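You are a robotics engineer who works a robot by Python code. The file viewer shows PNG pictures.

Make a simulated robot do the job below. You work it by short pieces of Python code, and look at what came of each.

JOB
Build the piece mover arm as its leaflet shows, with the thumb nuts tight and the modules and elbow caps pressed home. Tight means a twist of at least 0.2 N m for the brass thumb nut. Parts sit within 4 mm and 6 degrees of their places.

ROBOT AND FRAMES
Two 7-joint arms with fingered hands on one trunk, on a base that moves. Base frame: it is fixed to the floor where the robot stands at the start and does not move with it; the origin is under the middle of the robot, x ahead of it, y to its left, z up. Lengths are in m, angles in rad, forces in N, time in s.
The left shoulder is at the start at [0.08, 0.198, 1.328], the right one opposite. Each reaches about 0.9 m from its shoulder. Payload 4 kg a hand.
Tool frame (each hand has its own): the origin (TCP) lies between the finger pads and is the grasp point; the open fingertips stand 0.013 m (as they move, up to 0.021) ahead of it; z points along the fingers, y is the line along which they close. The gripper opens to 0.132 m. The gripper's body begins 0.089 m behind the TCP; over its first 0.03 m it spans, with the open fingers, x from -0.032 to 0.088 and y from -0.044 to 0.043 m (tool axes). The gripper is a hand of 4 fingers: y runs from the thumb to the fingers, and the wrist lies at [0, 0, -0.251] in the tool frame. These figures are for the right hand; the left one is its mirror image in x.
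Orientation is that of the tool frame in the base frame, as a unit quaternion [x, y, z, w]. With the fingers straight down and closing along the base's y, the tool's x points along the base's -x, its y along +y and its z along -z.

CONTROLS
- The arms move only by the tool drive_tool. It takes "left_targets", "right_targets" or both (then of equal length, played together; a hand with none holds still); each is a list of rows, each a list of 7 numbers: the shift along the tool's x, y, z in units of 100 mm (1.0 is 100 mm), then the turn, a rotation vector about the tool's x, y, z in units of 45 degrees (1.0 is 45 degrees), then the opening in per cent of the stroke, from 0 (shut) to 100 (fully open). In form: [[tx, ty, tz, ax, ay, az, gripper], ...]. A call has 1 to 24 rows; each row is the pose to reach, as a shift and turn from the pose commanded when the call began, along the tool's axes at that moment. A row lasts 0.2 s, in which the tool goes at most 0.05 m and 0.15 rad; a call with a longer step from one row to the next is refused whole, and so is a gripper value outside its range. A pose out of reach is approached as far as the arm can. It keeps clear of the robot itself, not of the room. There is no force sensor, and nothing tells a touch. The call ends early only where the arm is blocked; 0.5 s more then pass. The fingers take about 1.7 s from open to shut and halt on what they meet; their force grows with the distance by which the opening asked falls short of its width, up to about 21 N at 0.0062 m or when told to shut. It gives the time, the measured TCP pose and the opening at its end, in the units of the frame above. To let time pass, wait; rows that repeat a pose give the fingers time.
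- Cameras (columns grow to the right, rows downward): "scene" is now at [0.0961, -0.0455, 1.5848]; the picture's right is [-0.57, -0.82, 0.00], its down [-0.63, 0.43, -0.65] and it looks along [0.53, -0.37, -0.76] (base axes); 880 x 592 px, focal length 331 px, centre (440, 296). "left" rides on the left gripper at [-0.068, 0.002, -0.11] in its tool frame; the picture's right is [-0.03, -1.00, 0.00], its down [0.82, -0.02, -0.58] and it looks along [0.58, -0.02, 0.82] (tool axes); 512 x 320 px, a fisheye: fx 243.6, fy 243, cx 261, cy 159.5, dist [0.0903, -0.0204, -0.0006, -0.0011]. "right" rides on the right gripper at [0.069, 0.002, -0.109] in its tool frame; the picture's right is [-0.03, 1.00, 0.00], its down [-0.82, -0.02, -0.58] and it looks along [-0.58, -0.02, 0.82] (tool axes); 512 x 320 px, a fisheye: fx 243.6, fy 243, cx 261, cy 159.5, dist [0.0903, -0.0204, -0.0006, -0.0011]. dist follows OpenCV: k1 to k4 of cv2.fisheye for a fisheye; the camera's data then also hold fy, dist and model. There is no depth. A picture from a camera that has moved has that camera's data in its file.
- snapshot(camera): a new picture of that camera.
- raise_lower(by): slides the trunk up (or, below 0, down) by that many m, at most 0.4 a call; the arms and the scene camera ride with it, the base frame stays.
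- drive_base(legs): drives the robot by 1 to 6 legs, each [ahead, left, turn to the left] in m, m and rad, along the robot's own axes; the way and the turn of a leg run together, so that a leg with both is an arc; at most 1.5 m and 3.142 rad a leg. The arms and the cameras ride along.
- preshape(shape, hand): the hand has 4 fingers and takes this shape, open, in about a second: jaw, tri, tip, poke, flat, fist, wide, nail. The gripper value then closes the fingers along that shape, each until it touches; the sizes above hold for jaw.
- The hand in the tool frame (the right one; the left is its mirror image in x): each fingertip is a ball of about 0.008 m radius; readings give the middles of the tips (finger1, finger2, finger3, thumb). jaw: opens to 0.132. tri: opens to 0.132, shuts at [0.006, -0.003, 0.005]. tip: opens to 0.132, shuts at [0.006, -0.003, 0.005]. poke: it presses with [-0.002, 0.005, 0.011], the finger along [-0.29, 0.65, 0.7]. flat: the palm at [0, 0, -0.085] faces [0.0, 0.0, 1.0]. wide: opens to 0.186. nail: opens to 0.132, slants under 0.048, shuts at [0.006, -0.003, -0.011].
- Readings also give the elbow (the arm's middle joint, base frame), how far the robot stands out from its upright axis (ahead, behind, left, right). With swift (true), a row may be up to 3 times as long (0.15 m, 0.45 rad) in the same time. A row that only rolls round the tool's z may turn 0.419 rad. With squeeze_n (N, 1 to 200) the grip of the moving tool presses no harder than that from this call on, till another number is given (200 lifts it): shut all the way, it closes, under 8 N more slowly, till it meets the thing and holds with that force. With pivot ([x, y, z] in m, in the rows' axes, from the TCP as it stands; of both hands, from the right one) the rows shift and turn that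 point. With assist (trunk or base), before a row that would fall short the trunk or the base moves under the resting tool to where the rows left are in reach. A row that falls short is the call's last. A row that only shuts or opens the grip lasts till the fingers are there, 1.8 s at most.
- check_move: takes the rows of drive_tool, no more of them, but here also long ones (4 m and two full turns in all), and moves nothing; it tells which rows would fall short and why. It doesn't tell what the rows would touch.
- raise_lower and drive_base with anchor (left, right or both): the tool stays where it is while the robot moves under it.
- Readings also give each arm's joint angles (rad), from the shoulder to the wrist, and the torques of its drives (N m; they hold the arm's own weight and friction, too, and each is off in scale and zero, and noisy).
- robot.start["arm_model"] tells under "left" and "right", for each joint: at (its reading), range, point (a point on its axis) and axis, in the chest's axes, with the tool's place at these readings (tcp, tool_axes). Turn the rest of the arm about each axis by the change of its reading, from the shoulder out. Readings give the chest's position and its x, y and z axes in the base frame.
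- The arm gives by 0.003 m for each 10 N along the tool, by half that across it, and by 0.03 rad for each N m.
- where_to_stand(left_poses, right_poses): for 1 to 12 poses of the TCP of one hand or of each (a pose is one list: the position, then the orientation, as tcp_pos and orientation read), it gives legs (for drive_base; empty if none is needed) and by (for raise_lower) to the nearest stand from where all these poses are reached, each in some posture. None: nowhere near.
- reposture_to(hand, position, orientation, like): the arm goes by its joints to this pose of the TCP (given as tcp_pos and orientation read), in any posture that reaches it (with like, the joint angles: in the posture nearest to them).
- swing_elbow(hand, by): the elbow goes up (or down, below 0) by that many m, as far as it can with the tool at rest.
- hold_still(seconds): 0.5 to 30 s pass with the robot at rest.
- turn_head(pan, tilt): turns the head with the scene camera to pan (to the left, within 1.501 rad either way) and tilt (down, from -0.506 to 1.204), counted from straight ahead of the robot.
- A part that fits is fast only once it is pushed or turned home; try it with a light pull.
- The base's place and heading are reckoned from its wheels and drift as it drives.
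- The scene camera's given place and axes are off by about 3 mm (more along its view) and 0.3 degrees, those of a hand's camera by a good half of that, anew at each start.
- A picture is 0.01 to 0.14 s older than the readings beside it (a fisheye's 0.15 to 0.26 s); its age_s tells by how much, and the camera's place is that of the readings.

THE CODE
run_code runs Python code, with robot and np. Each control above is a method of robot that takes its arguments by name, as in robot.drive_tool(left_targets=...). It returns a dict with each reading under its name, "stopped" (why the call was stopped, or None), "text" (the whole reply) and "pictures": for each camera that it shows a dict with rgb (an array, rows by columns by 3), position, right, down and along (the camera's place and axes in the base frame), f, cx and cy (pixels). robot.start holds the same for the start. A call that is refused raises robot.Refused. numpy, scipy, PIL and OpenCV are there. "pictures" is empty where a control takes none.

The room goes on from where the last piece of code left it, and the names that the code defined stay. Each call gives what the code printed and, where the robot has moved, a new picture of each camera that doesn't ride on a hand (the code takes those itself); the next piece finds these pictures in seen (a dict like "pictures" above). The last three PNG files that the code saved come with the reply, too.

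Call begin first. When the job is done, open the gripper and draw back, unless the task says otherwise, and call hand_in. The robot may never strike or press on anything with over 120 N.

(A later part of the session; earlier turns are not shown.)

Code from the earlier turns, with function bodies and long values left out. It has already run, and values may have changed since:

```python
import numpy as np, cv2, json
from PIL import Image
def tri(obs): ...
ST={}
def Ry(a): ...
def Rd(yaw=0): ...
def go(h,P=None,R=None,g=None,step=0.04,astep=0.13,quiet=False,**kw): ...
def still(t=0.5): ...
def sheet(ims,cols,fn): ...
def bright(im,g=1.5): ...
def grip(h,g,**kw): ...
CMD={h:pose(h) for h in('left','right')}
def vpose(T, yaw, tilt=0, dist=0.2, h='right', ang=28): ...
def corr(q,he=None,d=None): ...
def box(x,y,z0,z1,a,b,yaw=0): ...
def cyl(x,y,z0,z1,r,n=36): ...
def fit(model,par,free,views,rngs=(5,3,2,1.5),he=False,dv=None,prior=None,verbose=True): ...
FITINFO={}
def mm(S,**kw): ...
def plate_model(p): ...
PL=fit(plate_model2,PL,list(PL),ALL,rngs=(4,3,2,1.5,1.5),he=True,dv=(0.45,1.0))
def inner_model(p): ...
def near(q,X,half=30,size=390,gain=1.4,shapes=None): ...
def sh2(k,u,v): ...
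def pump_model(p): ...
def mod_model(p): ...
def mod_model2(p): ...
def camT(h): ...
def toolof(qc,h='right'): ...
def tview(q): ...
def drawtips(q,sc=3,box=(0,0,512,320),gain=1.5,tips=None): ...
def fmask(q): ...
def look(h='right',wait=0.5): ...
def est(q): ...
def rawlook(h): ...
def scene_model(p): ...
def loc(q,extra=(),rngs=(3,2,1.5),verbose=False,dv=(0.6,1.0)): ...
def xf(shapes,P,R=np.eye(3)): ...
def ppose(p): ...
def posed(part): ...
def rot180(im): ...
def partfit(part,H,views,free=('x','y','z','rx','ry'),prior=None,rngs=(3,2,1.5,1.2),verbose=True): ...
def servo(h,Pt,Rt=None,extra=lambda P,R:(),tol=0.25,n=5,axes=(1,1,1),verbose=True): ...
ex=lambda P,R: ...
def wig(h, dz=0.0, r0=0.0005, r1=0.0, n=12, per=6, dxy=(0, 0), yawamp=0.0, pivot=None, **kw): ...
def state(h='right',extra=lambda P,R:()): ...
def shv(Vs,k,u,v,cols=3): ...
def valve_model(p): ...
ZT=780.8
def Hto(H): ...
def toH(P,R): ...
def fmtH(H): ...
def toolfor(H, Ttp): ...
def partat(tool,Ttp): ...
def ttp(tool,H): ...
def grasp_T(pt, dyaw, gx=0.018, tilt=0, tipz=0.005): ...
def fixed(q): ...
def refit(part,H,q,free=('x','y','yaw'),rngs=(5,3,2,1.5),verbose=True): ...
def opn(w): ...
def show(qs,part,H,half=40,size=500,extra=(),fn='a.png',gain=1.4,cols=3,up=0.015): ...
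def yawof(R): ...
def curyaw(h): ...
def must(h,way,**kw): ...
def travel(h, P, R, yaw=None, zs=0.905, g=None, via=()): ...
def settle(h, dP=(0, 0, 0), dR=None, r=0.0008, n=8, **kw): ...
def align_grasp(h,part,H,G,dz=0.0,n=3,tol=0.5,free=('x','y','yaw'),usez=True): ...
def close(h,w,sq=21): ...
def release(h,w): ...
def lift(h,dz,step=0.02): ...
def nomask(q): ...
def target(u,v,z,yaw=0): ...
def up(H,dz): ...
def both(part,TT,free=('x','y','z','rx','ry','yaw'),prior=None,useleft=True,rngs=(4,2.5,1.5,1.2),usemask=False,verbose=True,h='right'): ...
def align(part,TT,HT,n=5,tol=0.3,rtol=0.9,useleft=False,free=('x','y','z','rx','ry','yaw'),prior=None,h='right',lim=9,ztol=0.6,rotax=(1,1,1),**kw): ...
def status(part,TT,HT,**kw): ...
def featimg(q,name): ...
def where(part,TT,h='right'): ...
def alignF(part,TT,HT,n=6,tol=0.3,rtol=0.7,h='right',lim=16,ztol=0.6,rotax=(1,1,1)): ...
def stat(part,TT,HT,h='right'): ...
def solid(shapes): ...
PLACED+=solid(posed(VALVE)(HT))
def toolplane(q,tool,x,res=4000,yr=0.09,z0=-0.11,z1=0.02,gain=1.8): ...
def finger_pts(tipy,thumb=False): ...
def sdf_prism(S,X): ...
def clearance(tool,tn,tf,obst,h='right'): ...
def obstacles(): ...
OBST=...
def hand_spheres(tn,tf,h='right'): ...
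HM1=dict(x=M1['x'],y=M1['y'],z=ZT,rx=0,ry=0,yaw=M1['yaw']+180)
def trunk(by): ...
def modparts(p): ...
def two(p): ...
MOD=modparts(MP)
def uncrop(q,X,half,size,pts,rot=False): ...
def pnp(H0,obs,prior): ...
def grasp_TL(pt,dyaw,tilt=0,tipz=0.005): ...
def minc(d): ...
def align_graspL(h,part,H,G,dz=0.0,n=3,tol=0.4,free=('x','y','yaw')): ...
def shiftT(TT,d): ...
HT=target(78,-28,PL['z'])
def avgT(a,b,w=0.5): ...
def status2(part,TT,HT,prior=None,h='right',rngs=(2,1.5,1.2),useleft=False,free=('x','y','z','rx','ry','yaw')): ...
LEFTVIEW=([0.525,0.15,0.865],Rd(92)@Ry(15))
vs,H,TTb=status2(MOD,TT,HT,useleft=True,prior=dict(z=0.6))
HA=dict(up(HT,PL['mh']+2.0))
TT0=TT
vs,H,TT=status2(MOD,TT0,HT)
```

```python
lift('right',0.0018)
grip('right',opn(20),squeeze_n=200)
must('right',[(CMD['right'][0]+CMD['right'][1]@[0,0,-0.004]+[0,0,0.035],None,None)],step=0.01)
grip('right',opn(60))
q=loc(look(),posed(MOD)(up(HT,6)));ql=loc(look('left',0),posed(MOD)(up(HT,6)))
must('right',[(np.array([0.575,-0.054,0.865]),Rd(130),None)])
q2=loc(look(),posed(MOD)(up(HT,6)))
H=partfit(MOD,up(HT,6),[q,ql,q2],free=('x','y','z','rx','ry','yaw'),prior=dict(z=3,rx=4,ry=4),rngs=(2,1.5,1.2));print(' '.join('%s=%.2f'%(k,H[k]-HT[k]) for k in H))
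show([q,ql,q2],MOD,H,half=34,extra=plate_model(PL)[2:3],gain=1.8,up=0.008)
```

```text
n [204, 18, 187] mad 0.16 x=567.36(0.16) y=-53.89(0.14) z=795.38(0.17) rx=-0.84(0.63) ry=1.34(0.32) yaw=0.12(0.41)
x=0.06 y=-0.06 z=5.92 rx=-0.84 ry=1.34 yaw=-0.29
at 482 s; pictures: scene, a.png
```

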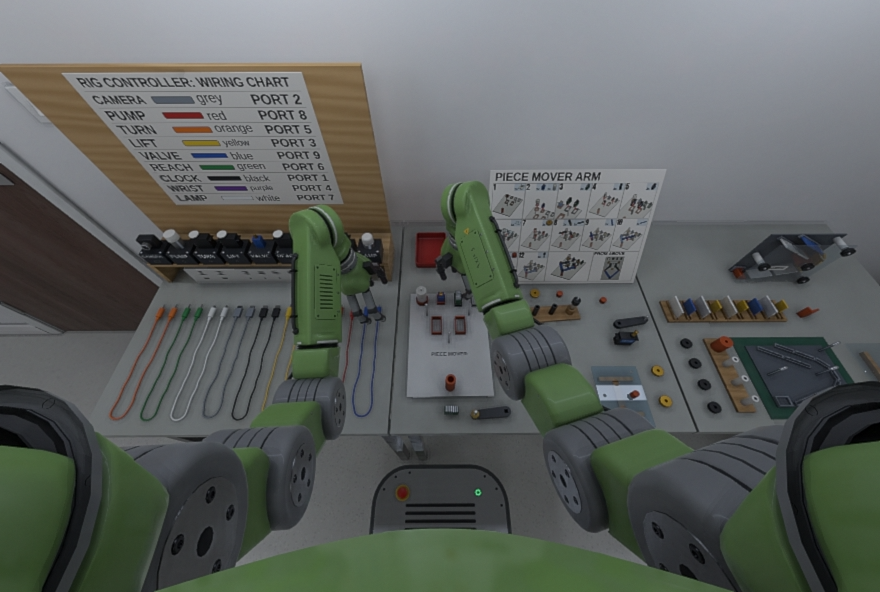

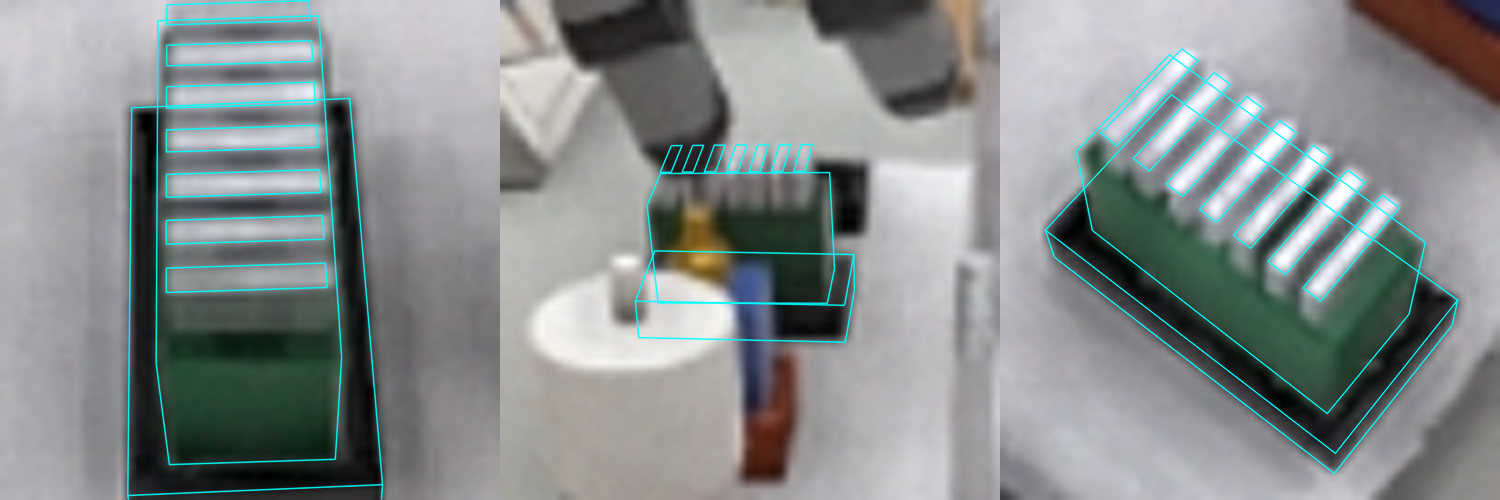

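```python
GP=grasp_T([0,0,0.026+0.008],-90,0.018,0)
P,R=toolfor(up(HT,6),GP);print(clearance(toolfor(HT,GP),5,5,obstacles()))
travel('right',P+[0,0,0.02],R,zs=0.88,g=0);grip('right',0,squeeze_n=200)
q=servo('right',P+[0,0,0.02],R,lambda P,R:posed(MOD)(up(HT,6)),tol=0.5,n=1)
go('right',CMD['right'][0]+[0,0,-0.018],step=0.006,quiet=True)
def pressstep(dz,part,HT,H,h='right'):
    lift(h,dz,0.0015);q=loc(look(h),posed(part)(H))
    P=q['tool'][0];print('cmd z %.1f tool'%(CMD[h][0][2]*1000),np.round(P*1000,1),'tips z',q['tips'][:,2],'tq',ST[h+'_joint torques'][1:4]);return q
print('expect contact at',P[2]*1000,'home at',P[2]*1000-6)
for k in range(5): q=pressstep(-0.002 if k else 0,MOD,HT,up(HT,3))
ql=loc(look('left',0),posed(MOD)(up(HT,3)))
show([q,ql],MOD,HT,half=34,extra=plate_model(PL)[2:3],gain=1.8,up=0.008)
```

```text
{'studR': 6.1, 'msock1': 18.3, 'msock2': 18.3, 'plate': 26.0}
  servo e [ 0.96 -0.83 -1.84] rot [ 0.11  0.02 -0.08] n 306 mad 0.13
  servo e [0.55 0.45 0.11] rot [ 0.08  0.01 -0.08] n 267 mad 0.20
expect contact at 834.4513581124748 home at 828.4513581124748
cmd z 834.6 tool [568.2 -71.9 836.8] tips z [5.9 5.  4.2 5. ] tq [15.33, 10.64, 6.3]
cmd z 832.6 tool [568.4 -72.7 835.8] tips z [5.9 5.  4.2 5. ] tq [14.09, 9.7, 5.87]
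cmd z 830.6 tool [568.8 -72.8 835.2] tips z [4.9 5.  4.2 5. ] tq [12.0, 8.01, 4.39]
cmd z 828.6 tool [568.9 -72.5 834.3] tips z [4.9 5.  4.2 5. ] tq [11.77, 7.47, 4.07]
cmd z 826.6 tool [569.7 -72.3 833.4] tips z [4.9 5.  4.2 5. ] tq [10.72, 6.78, 3.68]
at 499 s; pictures: scene, a.png
```

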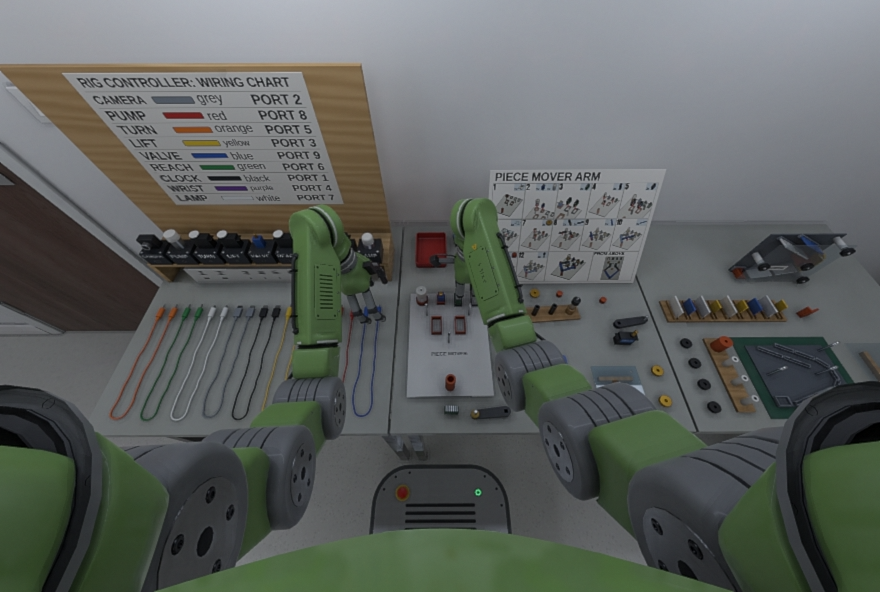

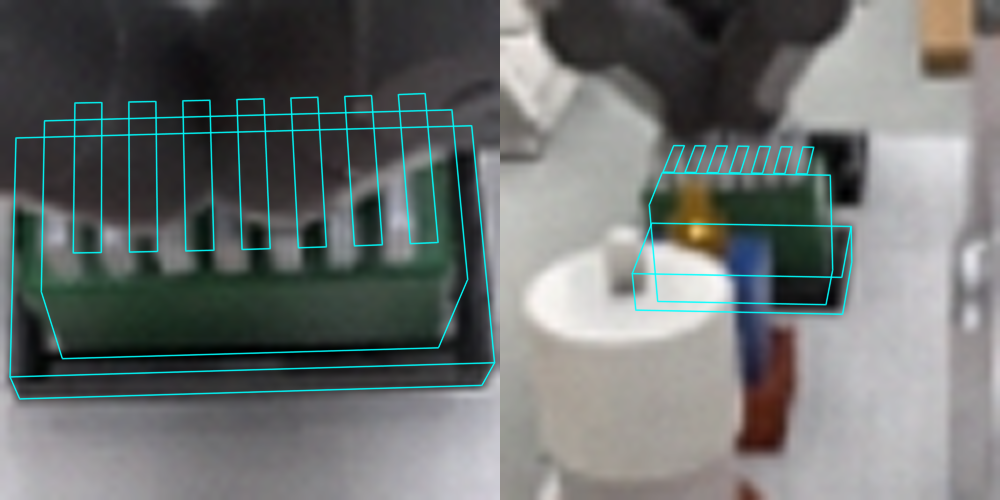

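```python
def press_more(n,part,HT,zhome,dxy=(-0.0003,0),dz=-0.002,h='right'):
    for k in range(n):
        go(h,CMD[h][0]+[dxy[0],dxy[1],dz],step=0.0015,quiet=True);q=loc(look(h),posed(part)(up(HT,3)))
        P=q['tool'][0];print('cmd z %.1f tool'%(CMD[h][0][2]*1000),np.round(P*1000,1),'tips z',q['tips'][:,2],'tq',ST[h+'_joint torques'][1:4])
        if P[2]*1000<zhome: break
    return q
q=press_more(5,MOD,HT,827.5,dxy=(-0.0006,0))
ql=loc(look('left',0),posed(MOD)(up(HT,3)))
show([q,ql],MOD,HT,half=34,extra=plate_model(PL)[2:3],gain=1.8,up=0.008)
```

```text
cmd z 824.6 tool [569.  -72.5 830.8] tips z [4.9 5.  4.2 5. ] tq [11.07, 7.06, 4.01]
cmd z 822.6 tool [568.2 -72.8 829.8] tips z [4.9 5.  4.2 5. ] tq [10.63, 6.44, 3.27]
cmd z 820.6 tool [568.2 -72.8 829.7] tips z [4.9 5.  4.2 5. ] tq [9.06, 5.14, 2.17]
cmd z 818.6 tool [568.3 -72.7 829.4] tips z [4.9 5.  4.2 5. ] tq [7.73, 4.17, 0.9]
cmd z 816.6 tool [568.3 -72.7 829.3] tips z [4.9 5.  4.2 5. ] tq [6.15, 2.35, 0.1]
at 505 s; pictures: scene, a.png
```

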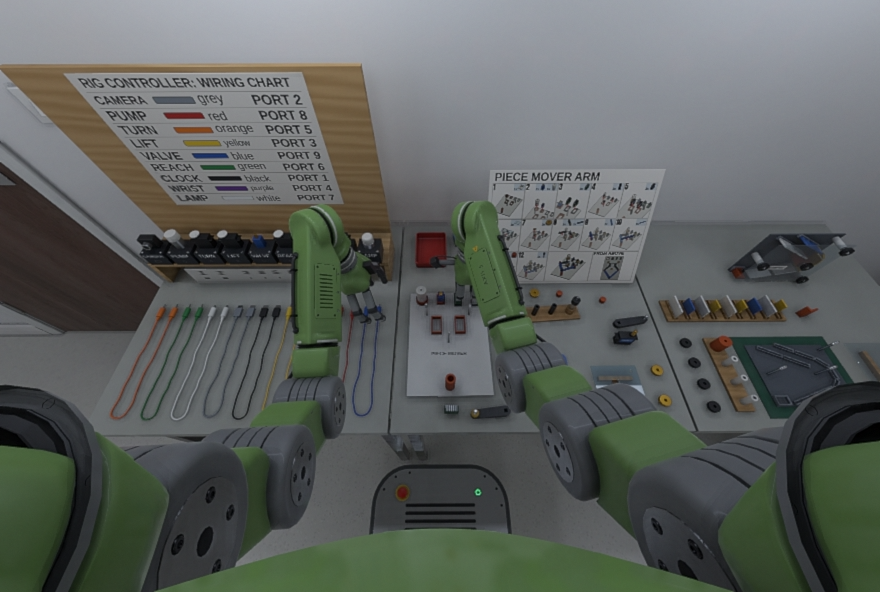

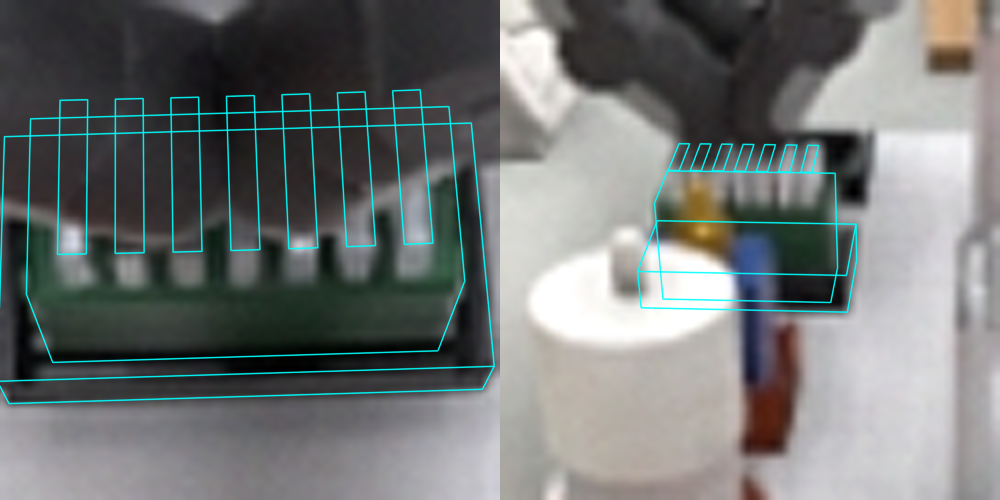

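```python
go('right',CMD['right'][0]+[0.004,0,0.018],step=0.005,quiet=True);lift('right',0.03);grip('right',opn(50))
q=loc(look(),posed(MOD)(HT));ql=loc(look('left',0),posed(MOD)(HT))
MODtop=[dict(MOD[0],mode='t')]+MOD[1:]
H=partfit(MODtop,HT,[q,ql],free=('x','y','z','yaw'),prior=dict(z=3),rngs=(2,1.5,1.2));print(' '.join('%s=%.2f'%(k,H[k]-HT[k]) for k in H))
MODS=[mm(box(0,0,0,20,32,14)),mm(box(0,0,20,26,26,12))]
PLACED+=solid(posed(MODS)(HT));OBST['mod1']=posed(MODS)(HT)
im1=rot180(near(q,ppose(H)[0]+[0,0,.01],34,500,1.6,posed(MOD)(H)))
G=grasp_T([0,0,0.0135],-90,0.018,0)
P,R=toolfor(HM1,G);print(P,yawof(R))
grip('right',opn(39))
travel('right',P+[0,0,0.08],R,yaw=yawof(R)%360,zs=0.89)
q=loc(look());print(q['n'],q['mad'],q['d']);HM1=refit(MOD,HM1,q,rngs=(2,1.5))
sheet([im1,near(q,ppose(HM1)[0]+[0,0,.01],70,500,1.6,posed(MOD)(HM1))],2,'a.png')
```

```text
n [186, 11] mad 0.17 x=567.31(0.04) y=-52.93(0.33) z=790.31(0.61) yaw=0.18(0.67)
x=0.00 y=0.90 z=0.85 rx=0.00 ry=0.00 yaw=-0.23
[ 0.2614 -0.0289  0.7993] 178.5365049522519
11 0.17258329662205757 [-0.445  -0.3816 -0.2675  0.1879 -0.145  -0.1068]
n [196] mad 0.18 x=279.09(0.16) y=-29.30(0.05) yaw=267.77(0.79)
at 520 s; pictures: scene, a.png
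```

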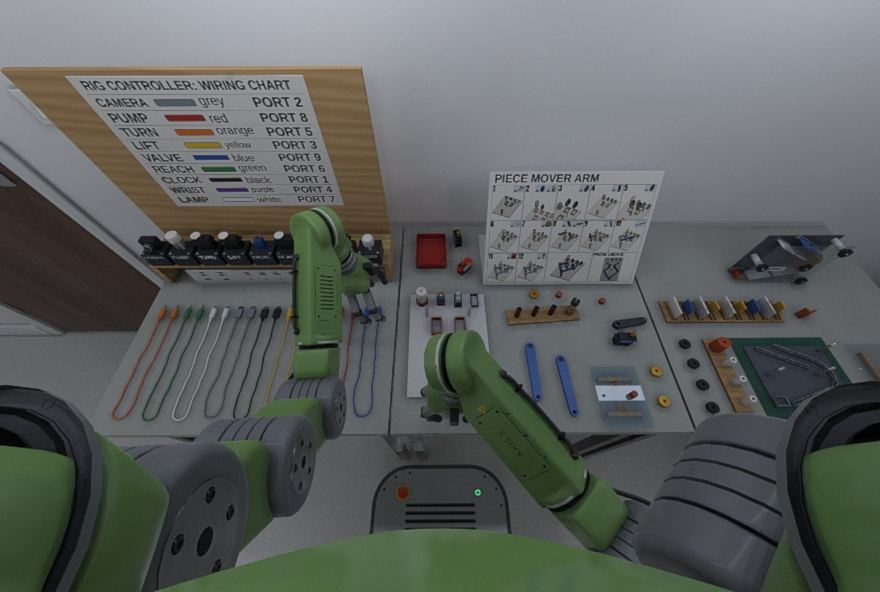

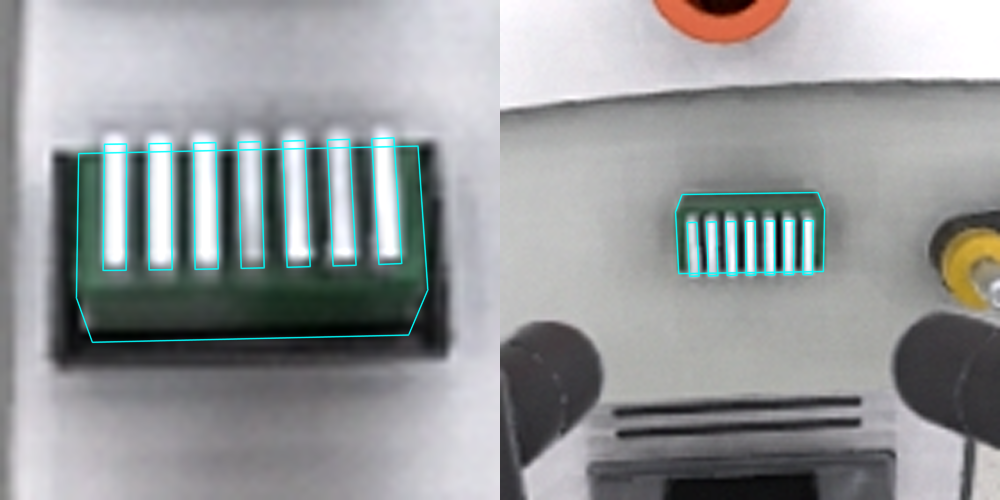

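```python
HM1['yaw']=268.2
G=shiftT(grasp_T([0,0,0.0145],-90,0.018,0),[0,1.5,0])
P,R=toolfor(HM1,G)
go('right',P+[0,0,0.035],R,step=0.02,quiet=True)
q,HM1=align_grasp('right',MOD,HM1,G,dz=0.035,n=2,free=('x','y'),tol=0.6)
go('right',CMD['right'][0]+[0,0,-0.035],step=0.01,quiet=True)
q,HM1=align_grasp('right',MOD,HM1,G,free=('x','y'),n=1,tol=0.8)
grip('right',0,squeeze_n=7);grip('right',0,squeeze_n=12);still(0.5);print(ST['right_grip_width'],ST['right_fingertips'])
q1=fixed(look())
H1=partfit(MOD,HM1,[nomask(q1)],free=('x','y','rx','ry','yaw'),rngs=(1.8,1.5,1.2),prior=dict(rx=3,ry=3));TT=ttp(q1['tool'],H1);print(TT[0],G[0])
lift('right',0.01,0.005);lift('right',0.06)
q2=fixed(look());H2=partat(q2['tool'],TT);print(fmtH(H2))
sheet([near(qq,ppose(HH)[0]+[0,0,.015],45,500,1.6,posed(MOD)(HH)) for qq,HH in((q,HM1),(q1,H1),(q2,H2))],3,'a.png')
```

```text
align x=279.38 y=-29.31 z=780.80 rx=0.00 ry=0.00 yaw=268.20 n 234 e [ 1.51 -0.21 -2.76] rot [ 0.18  0.27 -0.27]
  align x=279.53 y=-29.17 z=780.80 rx=0.00 ry=0.00 yaw=268.20 n 235 e [-0.48 -0.64  0.89] rot [ 0.17  0.27 -0.28]
  align x=279.43 y=-29.61 z=780.80 rx=0.00 ry=0.00 yaw=268.20 n 237 e [-0.3  -0.14 -0.53] rot [ 0.17  0.25 -0.25]
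  align x=279.56 y=-28.38 z=780.80 rx=0.00 ry=0.00 yaw=268.20 n 286 e [-0.44  0.45 -0.91] rot [ 0.17  0.27 -0.19]
  align x=278.81 y=-30.05 z=780.80 rx=0.00 ry=0.00 yaw=268.20 n 281 e [-0.07  0.18 -0.04] rot [ 0.22  0.24 -0.26]
0.0165 [[0.018, 0.0233, 0.0055], [-0.018, 0.0051, 0.0038], [-0.0179, -0.0058, 0.0039], [0.0183, -0.0192, 0.0049]]
n [223] mad 0.25 x=278.64(0.11) y=-31.34(0.16) rx=0.70(0.39) ry=0.21(0.29) yaw=268.32(0.38)
[0.0177 0.0026 0.0196] [0.018  0.0015 0.0195]
x=278.67 y=-31.48 z=851.06 rx=0.88 ry=0.58 yaw=-92.16
at 536 s; pictures: scene, a.png
```

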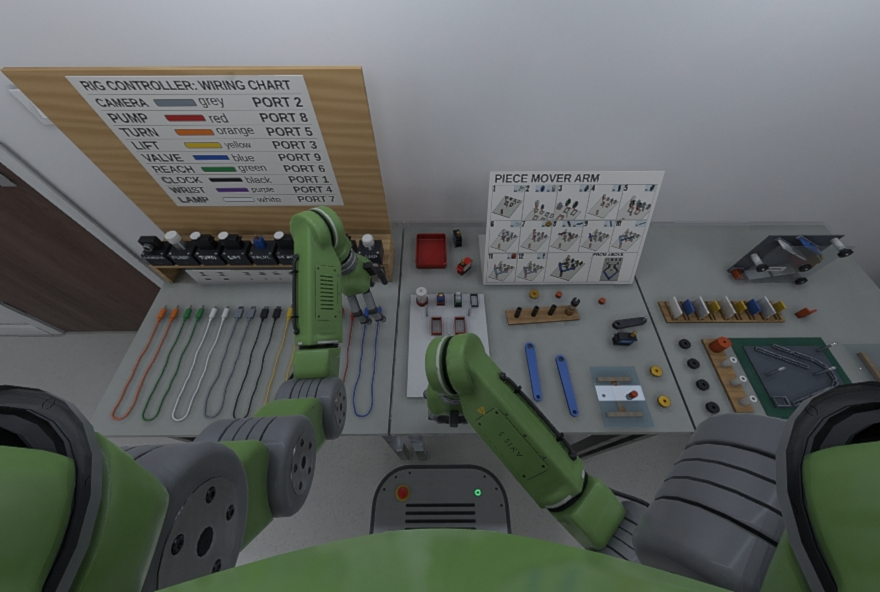

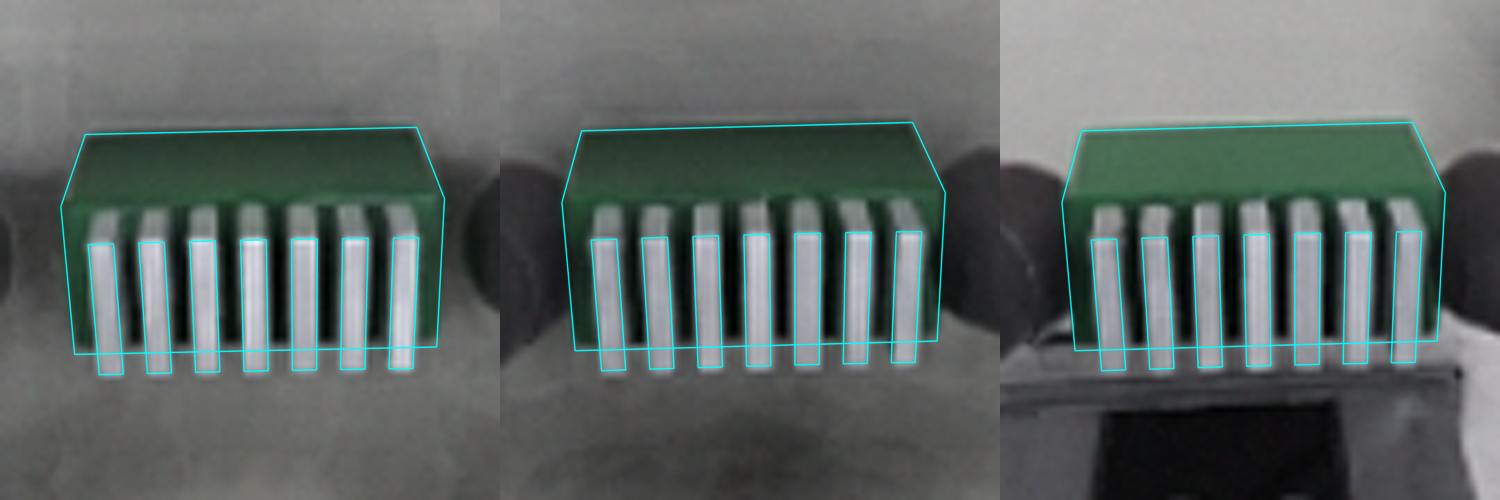

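```python
HT=target(78,-72,PL['z'])
P,R=toolfor(up(HT,PL['mh']+12),TT);print(P,yawof(R),clearance(toolfor(up(HT,5),TT),23,5,obstacles()))
travel('right',P+[0,0,0.04],R,zs=0.895);go('right',P,R,step=0.012,quiet=True)
vs,H,TT2=status2(MOD,TT,HT,prior=dict(z=0.3,rx=1.5,ry=1.5));TT=avgT(TT,TT2)
q,H=alignF(MOD,TT,up(HT,PL['mh']+6),n=1)
q,H=alignF(MOD,TT,up(HT,PL['mh']+1.5),tol=0.25,rtol=0.5)
TT0=TT
wig('right',-0.0042,0.0004,0.0003,n=18);vs,H,TT=status2(MOD,TT0,HT)
show(vs,MOD,H,half=48,extra=plate_model(PL)[3:4],gain=1.8,up=0.01)
```

```text
[ 0.5649 -0.1157  0.8285] -89.46274752870596 {'msock2': 4.2, 'studR': 4.5, 'plate': 11.2, 'table': 19.8}
x=-1.58 y=1.07 z=21.37 rx=0.05 ry=-1.83 yaw=0.15 inhand [17.8   2.04 19.53] lag [-1.04  1.    1.67] tq [14.26, 10.55, 6.68] [290]
  e [ 1.3  -0.96 -7.66] rot [ 0.05  0.99 -0.13] n 189 mad 0.21
  e [-0.66  1.19 -1.08] rot [-0.04  0.08  0.35] n 189 mad 0.24
  e [-0.66  1.33 -5.56] rot [-0.04  0.07  0.34] n 172 mad 0.24
  e [ 0.34 -0.09  0.18] rot [-0.04  0.07  0.31] n 183 mad 0.25
  e [-0.75 -0.69 -0.22] rot [-0.    0.07  0.32] n 155 mad 0.17
  e [0.05 0.56 0.36] rot [-0.    0.07  0.4 ] n 186 mad 0.23
  e [ 0.73  0.21 -0.23] rot [-0.07  0.1   0.32] n 176 mad 0.25
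  e [-0.28 -0.06 -0.25] rot [-0.05  0.05  0.35] n 156 mad 0.20
  e [0.53 0.11 0.26] rot [0.04 0.05 0.36] n 179 mad 0.28
x=-0.06 y=-0.27 z=6.08 rx=-0.20 ry=-0.43 yaw=-0.10 inhand [17.48  2.26 19.47] lag [-0.67 -0.57  3.16] tq [13.81, 9.89, 6.0] [304]
at 571 s; pictures: scene, a.png
```

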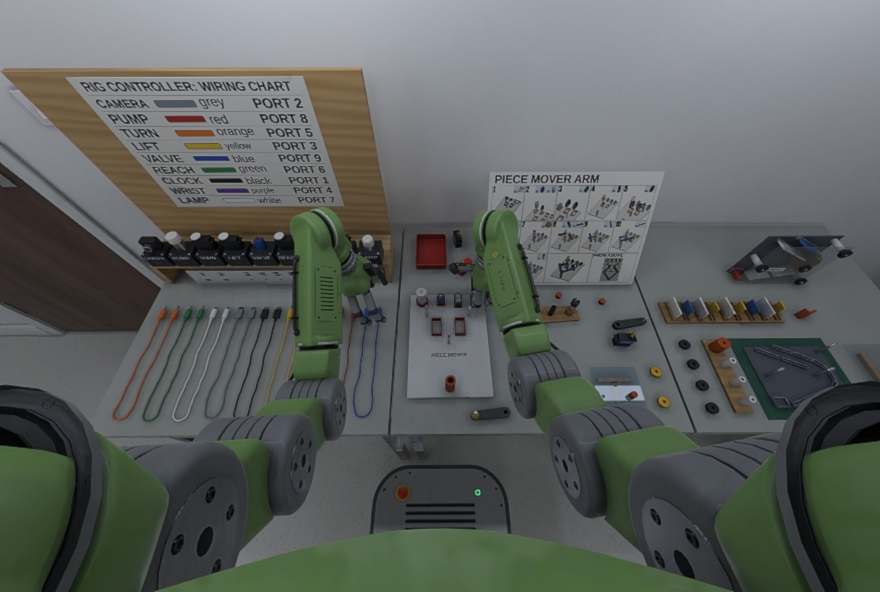

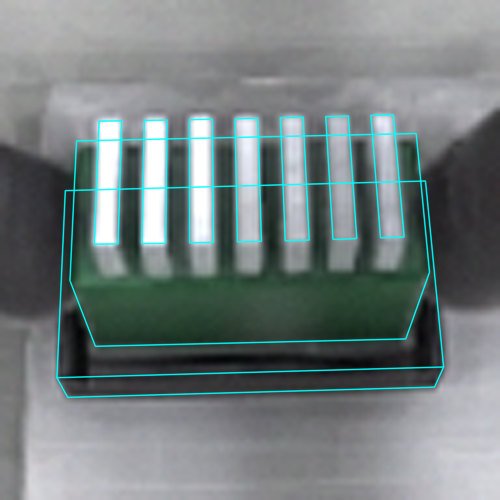

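```python
lift('right',0.001);release('right',40);lift('right',0.03,0.01)
q=loc(look(),posed(MOD)(up(HT,6)))
H=partfit(MOD,up(HT,6),[q],free=('x','y','z','yaw'),prior=dict(z=3),rngs=(2,1.5,1.2));print(' '.join('%s=%.2f'%(k,H[k]-HT[k]) for k in H))
assert abs(H['x']-HT['x'])<1 and abs(H['y']-HT['y'])<1.3
P,R=toolfor(up(HT,6),GP);print(clearance(toolfor(HT,GP),5,5,obstacles()))
go('right',P+[0,0,0.02],R,quiet=True);grip('right',0,squeeze_n=200)
q=servo('right',P+[0,0,0.02],R,lambda P,R:posed(MOD)(up(HT,6)),tol=0.5,n=1)
go('right',CMD['right'][0]+[0,0,-0.018],step=0.006,quiet=True)
q=press_more(9,MOD,HT,827.5,dxy=(-0.0003,0))
go('right',CMD['right'][0]+[0.003,0,0.02],step=0.005,quiet=True);lift('right',0.03);grip('right',opn(70))
q=loc(look(),posed(MOD)(HT));must('right',[(np.array([0.55,-0.085,0.87]),Rd(-20),None)]);q2=loc(look(),posed(MOD)(HT))
for v in(-28,-72):
    Ht=target(78,v,PL['z']);H=partfit(MODtop,Ht,[q,q2],free=('x','y','z','yaw'),prior=dict(z=3),rngs=(2,1.5,1.2));print(' '.join('%s=%.2f'%(k,H[k]-Ht[k]) for k in H))
PLACED+=solid(posed(MODS)(HT));OBST['mod2']=posed(MODS)(HT)
show([q,q2],MOD,HT,half=70,extra=posed(MOD)(target(78,-28,PL['z'])),gain=1.5,up=0.008,size=600)
```

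```text
n [253] mad 0.20 x=567.42(0.03) y=-97.82(0.17) z=796.00(0.48) yaw=0.27(0.53)
x=-0.20 y=0.01 z=6.54 rx=0.00 ry=0.00 yaw=-0.13
{'studR': 15.0, 'msock2': 18.3, 'plate': 26.0, 'mod1': 30.8}
  servo e [ 0.48  0.15 -2.36] rot [0.08 0.02 0.21] n 198 mad 0.19
  servo e [ 0.41 -0.37 -0.25] rot [ 0.18  0.01 -0.31] n 186 mad 0.17
cmd z 832.1 tool [ 567.4 -116.5  836.2] tips z [6.7 4.1 3.3 5.1] tq [12.91, 9.3, 5.34]
cmd z 830.1 tool [ 567.7 -115.7  835.4] tips z [5.5 4.1 3.3 5.1] tq [12.12, 8.31, 4.67]
cmd z 828.1 tool [ 567.9 -116.3  833.9] tips z [5.5 4.1 3.3 5.1] tq [11.09, 7.68, 3.97]
cmd z 826.1 tool [ 567.9 -116.2  831.1] tips z [4.9 4.1 3.3 5.1] tq [11.28, 7.7, 4.25]
cmd z 824.1 tool [ 567.6 -116.5  830.3] tips z [5.2 4.1 3.3 5.1] tq [11.01, 7.39, 3.79]
cmd z 822.1 tool [ 567.4 -116.5  829.9] tips z [5.2 4.1 3.3 5.1] tq [10.0, 6.66, 3.09]
cmd z 820.1 tool [ 567.2 -116.6  829.6] tips z [5.2 4.1 3.3 5.1] tq [7.32, 4.65, 1.71]
cmd z 818.1 tool [ 567.2 -116.6  829.6] tips z [5.2 4.1 3.3 5.1] tq [6.31, 3.65, 0.45]
cmd z 816.1 tool [ 567.3 -116.6  829.5] tips z [5.2 4.1 3.3 5.1] tq [5.4, 2.66, 0.23]
n [171, 136] mad 0.13 x=567.30(0.04) y=-54.38(0.12) z=789.81(0.15) yaw=0.29(0.53)
x=-0.00 y=-0.54 z=0.36 rx=0.00 ry=0.00 yaw=-0.11
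n [181, 133] mad 0.13 x=567.57(0.04) y=-97.08(0.31) z=789.72(0.15) yaw=1.26(0.60)
x=-0.05 y=0.76 z=0.27 rx=0.00 ry=0.00 yaw=0.85
at 597 s; pictures: scene, a.png
```

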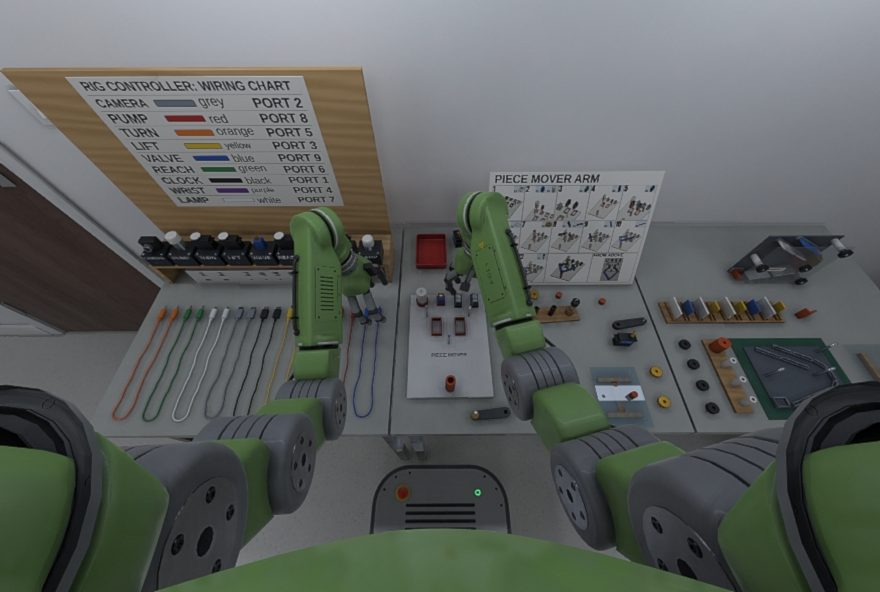

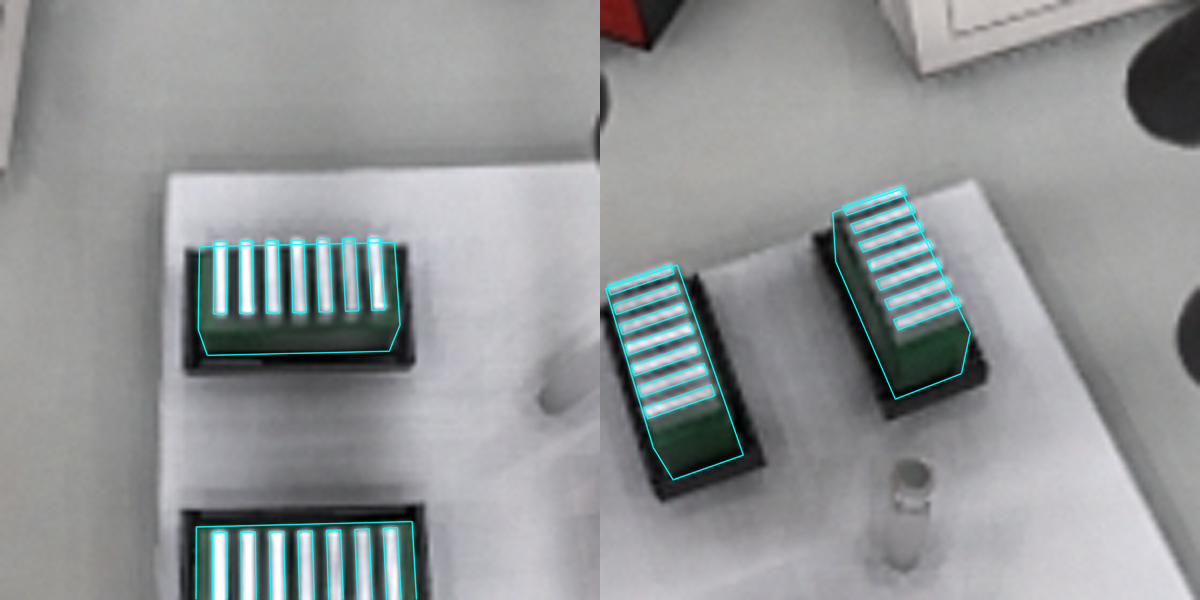

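```python
grip('right',100)
KV=[]
for T,yaw,tilt in [([0.53,-0.25,0.80],-20,0),([0.53,-0.29,0.80],30,0),([0.53,-0.27,0.80],90,0),([0.53,-0.25,0.80],170,10),([0.52,-0.32,0.80],190,0)]:
    P,R=vpose(T,yaw,tilt,0.22);P[2]=max(P[2],0.89)
    travel('right',P,R,yaw=yaw,zs=0.89);KV.append(look())
sheet([bright(Image.fromarray(q['rgb']),1.2) for q in KV],3,'a.png')
```

```text
at 611 s; pictures: scene, a.png
```

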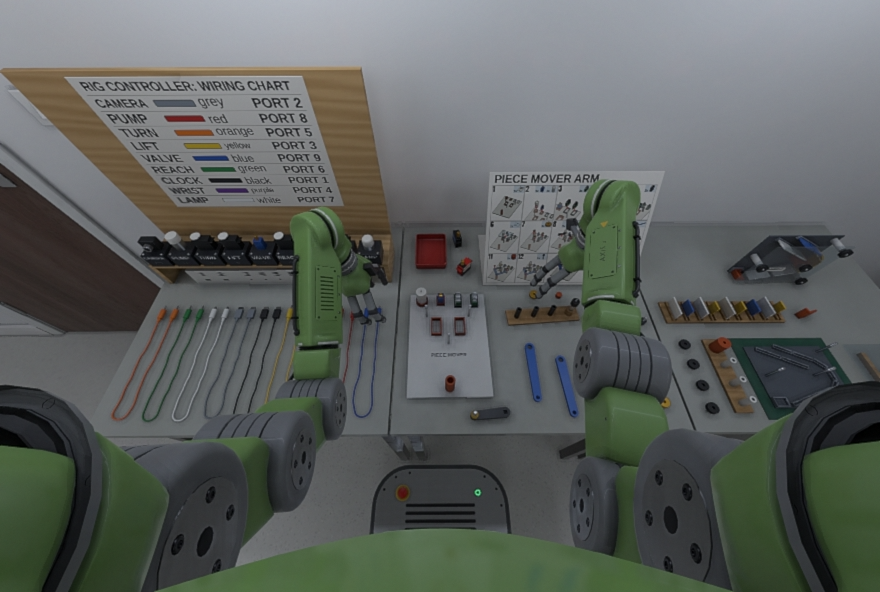

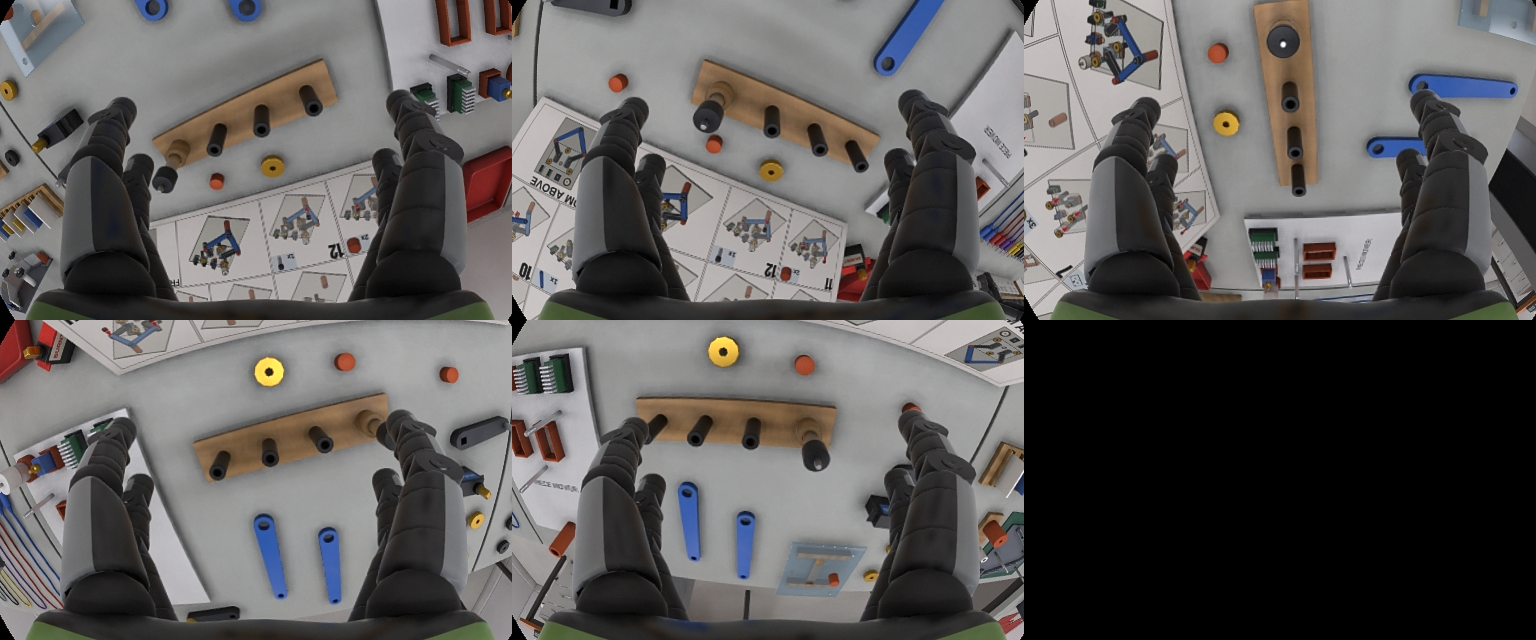

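```python
s1=tri([shv(KV,0,314,108),shv(KV,1,861,166),shv(KV,2,1299,191),shv(KV,3,218,472)]);s2=tri([shv(KV,0,262,129),shv(KV,1,820,149),shv(KV,2,1295,150),shv(KV,3,270,459),shv(KV,4,696,440)]);s3=tri([shv(KV,0,215,148),shv(KV,1,772,129),shv(KV,2,1291,103),shv(KV,3,326,445),shv(KV,4,751,441)])
tp=tri([shv(KV,1,703,127),shv(KV,2,1283,44),shv(KV,4,818,467)]);nu=tri([shv(KV,0,273,167),shv(KV,1,771,172),shv(KV,2,1226,124),shv(KV,3,269,372),shv(KV,4,723,352)])
c1=tri([shv(KV,0,217,183),shv(KV,1,714,146),shv(KV,2,1217,54),shv(KV,3,345,361),shv(KV,4,805,366)]);c2=tri([shv(KV,1,616,84),shv(KV,3,451,375)])
for a in(s1,s2,s3,tp,nu,c1,c2): print(a)
def rack_model(p):
    L=[]
    for k in'123':
        L.append(mm(cyl(p['x'+k],p['y'+k],p['z0'],p['z1'],p['r'],24),feat='nr',thr=20,solid=True))
    L.append(mm(cyl(p['nx'],p['ny'],p['zt'],p['nz'],p['nr']),feat='yellow+',thr=20))
    L.append(mm(cyl(p['cx'],p['cy'],p['zt'],p['cz'],p['cr'],24),feat='orange',thr=15))
    return L
RK=dict(z0=790,z1=s2[0][2]*1000,r=6,zt=ZT,nx=nu[0][0]*1000,ny=nu[0][1]*1000,nz=789,nr=12,cx=c1[0][0]*1000,cy=c1[0][1]*1000,cz=793,cr=7)
for k,s_ in zip('123',(s1,s2,s3)): RK['x'+k]=s_[0][0]*1000;RK['y'+k]=s_[0][1]*1000
RK=fit(rack_model,RK,list(RK),KV,rngs=(4,3,2,1.5,1.2),dv=(0.4,0.8));DK=FITINFO['D']
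KVc=[dict(corr(q,None,d),cam='fixed',hand='right') for q,d in zip(KV,DK)]
sheet([near(KVc[i],[0.53,-0.245,0.81],38,390,1.9,rack_model(RK)) for i in(0,2)]+[near(KVc[i],[0.59,-0.25,0.79],38,390,1.3,rack_model(RK)) for i in(1,3)]+[near(KVc[i],tp[0]-[0,0,0.02],38,390,2.0) for i in(0,1,2,4)],4,'a.png')
```

```text
(array([ 0.5208, -0.2073,  0.8238]), array([0.0008, 0.0008, 0.0009, 0.0004]))
(array([ 0.5239, -0.2524,  0.8229]), array([0.0011, 0.001 , 0.0022, 0.0013, 0.0003]))
(array([ 0.5271, -0.2975,  0.8222]), array([0.001 , 0.0007, 0.0009, 0.0014, 0.0011]))
(array([ 0.5315, -0.3474,  0.8556]), array([0.0007, 0.001 , 0.0005]))
(array([ 0.5901, -0.2646,  0.7881]), array([0.0004, 0.0012, 0.0007, 0.0009, 0.0008]))
(array([ 0.5884, -0.3326,  0.7882]), array([0.0004, 0.0007, 0.0007, 0.0005, 0.0008]))
(array([ 0.5667, -0.4458,  0.7904]), array([0.0005, 0.0005]))
n [203, 214, 205, 191, 191] mad 0.16 z0=787.11(0.55) z1=825.17(0.45) r=6.77(0.04) zt=788.72(0.63) nx=590.05(0.26) ny=-264.85(0.23) nz=790.36(0.61) nr=12.50(0.10) cx=588.04(0.27) cy=-332.77(0.25) cz=790.98(0.68) cr=7.91(0.12) x1=521.04(0.21) y1=-206.95(0.29) x2=524.32(0.21) y2=-252.07(0.23) x3=527.64(0.21) y3=-297.13(0.21)
at 611 s; pictures: a.png
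```

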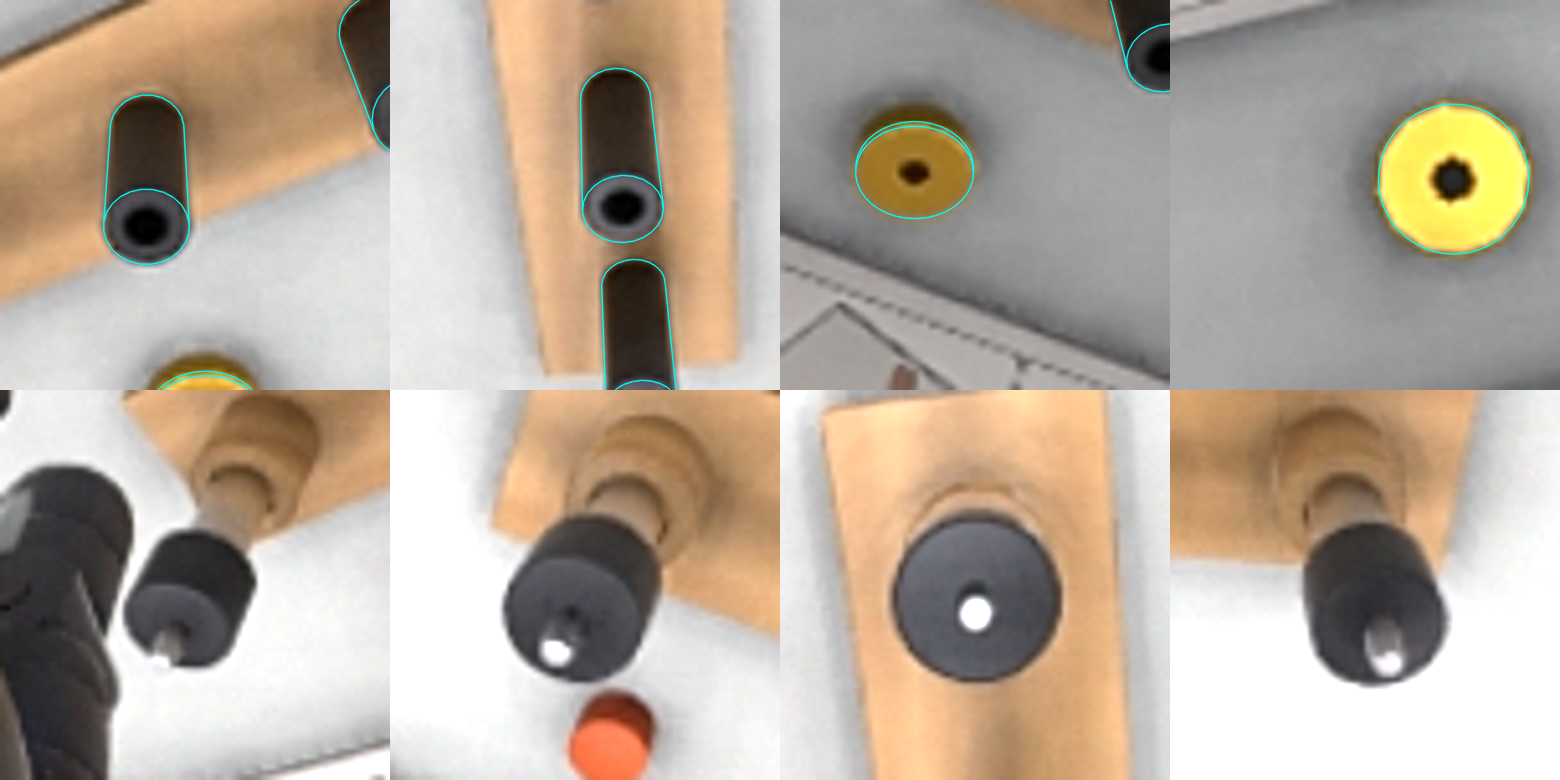

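```python
def bore(p): return [mm(cyl(RK['x'+k],RK['y'+k],RK['z0'],RK['z1'],p['r'],24),feat='dark',thr=8,mode='T') for k in'123']+[mm(cyl(RK['nx'],RK['ny'],ZT,RK['nz'],p['nr'],24),feat='dark',thr=8,mode='T')]
_=fit(bore,dict(r=3.5,nr=3),['r','nr'],KVc,rngs=(1.5,1.2))
SPC=[mm(cyl(0,0,0,38,6.8,24),feat='nr',thr=14,mode='tbs',draw='tbsf'),mm(cyl(0,0,37,38,_['r'],20),feat='dark',thr=5,mode='T')]
HS=[dict(x=RK['x'+k],y=RK['y'+k],z=RK['z0'],rx=0,ry=0,yaw=0) for k in'123']
OBST.update(rack=[mm(box(526,-277,ZT,787,42,185,4.2))],toolpin=[mm(cyl(531,-347,ZT,850,12)),mm(cyl(531,-347,ZT,857,3))],sp2=posed(SPC)(HS[1])[:1],sp3=posed(SPC)(HS[2])[:1])
def pick_spacer(Hq,yaw=90):
    G=shiftT(grasp_T([0,0,0.029],yaw,0.018,0),[0,1.8,0]);P,R=toolfor(Hq,G);print('clear',clearance((P,R),22,22,obstacles()),clearance((P,R),14,5,obstacles()))
    grip('right',opn(28),squeeze_n=200);travel('right',P+[0,0,0.04],R,yaw=yaw,zs=0.89)
    q=fixed(look());Hq=refit(SPC,Hq,q,free=('x','y'),rngs=(5,3,1.5))
    P,R=toolfor(Hq,G);go('right',P+[0,0,0.001],R,step=0.012,quiet=True)
    q,Hq=align_grasp('right',SPC,Hq,G,free=('x','y'),n=3,tol=0.45)
    grip('right',0,squeeze_n=7);still(0.5);print(ST['right_grip_width'],np.array(ST['right_fingertips'])[[0,3]]*1000)
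    q1=fixed(look());TT=ttp(q1['tool'],Hq)
    lift('right',0.012,0.004);lift('right',0.06,0.012)
    q2=fixed(look());H2=partat(q2['tool'],TT)
    H2=partfit(SPC,H2,[q2],free=('x','y','rx','ry'),rngs=(3,2,1.5,1.2),prior=dict(rx=3,ry=3));TT=ttp(q2['tool'],H2);print(TT[0],G[0])
    ims=[near(qq,ppose(HH)[0]+[0,0,.02],40,400,2.0,posed(SPC)(HH)) for qq,HH in((q,Hq),(q1,Hq),(q2,H2))]
    return TT,ims
TT,ims=pick_spacer(HS[0]);sheet(ims,3,'a.png')
```

```text
n [96, 95, 96, 96, 72] mad 0.28 r=3.53(0.05) nr=3.41(0.09)
clear {'rack': 21.1, 'table': 27.3, 'sp2': 34.8, 'plate': 44.4} {'rack': 21.1, 'table': 27.3, 'sp2': 32.0, 'plate': 44.5}
n [63] mad 0.40 x=521.17(0.11) y=-206.90(0.16)
  align x=521.66 y=-207.05 z=787.11 rx=0.00 ry=0.00 yaw=0.00 n 74 e [-0.79 -0.33 -2.28] rot [-0.   -0.16 -0.12]
  align x=521.45 y=-207.18 z=787.11 rx=0.00 ry=0.00 yaw=0.00 n 75 e [ 0.75 -0.26 -1.89] rot [-0.   -0.14 -0.13]
  align x=521.93 y=-207.16 z=787.11 rx=0.00 ry=0.00 yaw=0.00 n 72 e [0.31 0.33 0.86] rot [-0.01 -0.11 -0.16]
  align x=521.75 y=-207.23 z=787.11 rx=0.00 ry=0.00 yaw=0.00 n 68 e [-0.86 -0.85 -0.34] rot [ 0.04 -0.12 -0.18]
0.0072 [[ 18.2  11.7   4.4]
 [ 18.1 -11.6   4.9]]
numpy/_core/fromnumeric.py:3860: RuntimeWarning: Mean of empty slice.
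  return _methods._mean(a, axis=axis, dtype=dtype,
numpy/_core/_methods.py:144: RuntimeWarning: invalid value encountered in scalar divide
  ret = ret.dtype.type(ret / rcount)
n [0] mad nan x=520.50(3.00) y=-208.44(3.00) rx=0.03(3.00) ry=-0.05(3.00)
[0.0189 0.0026 0.0344] [0.018  0.0018 0.034 ]
at 633 s; pictures: scene, a.png
```

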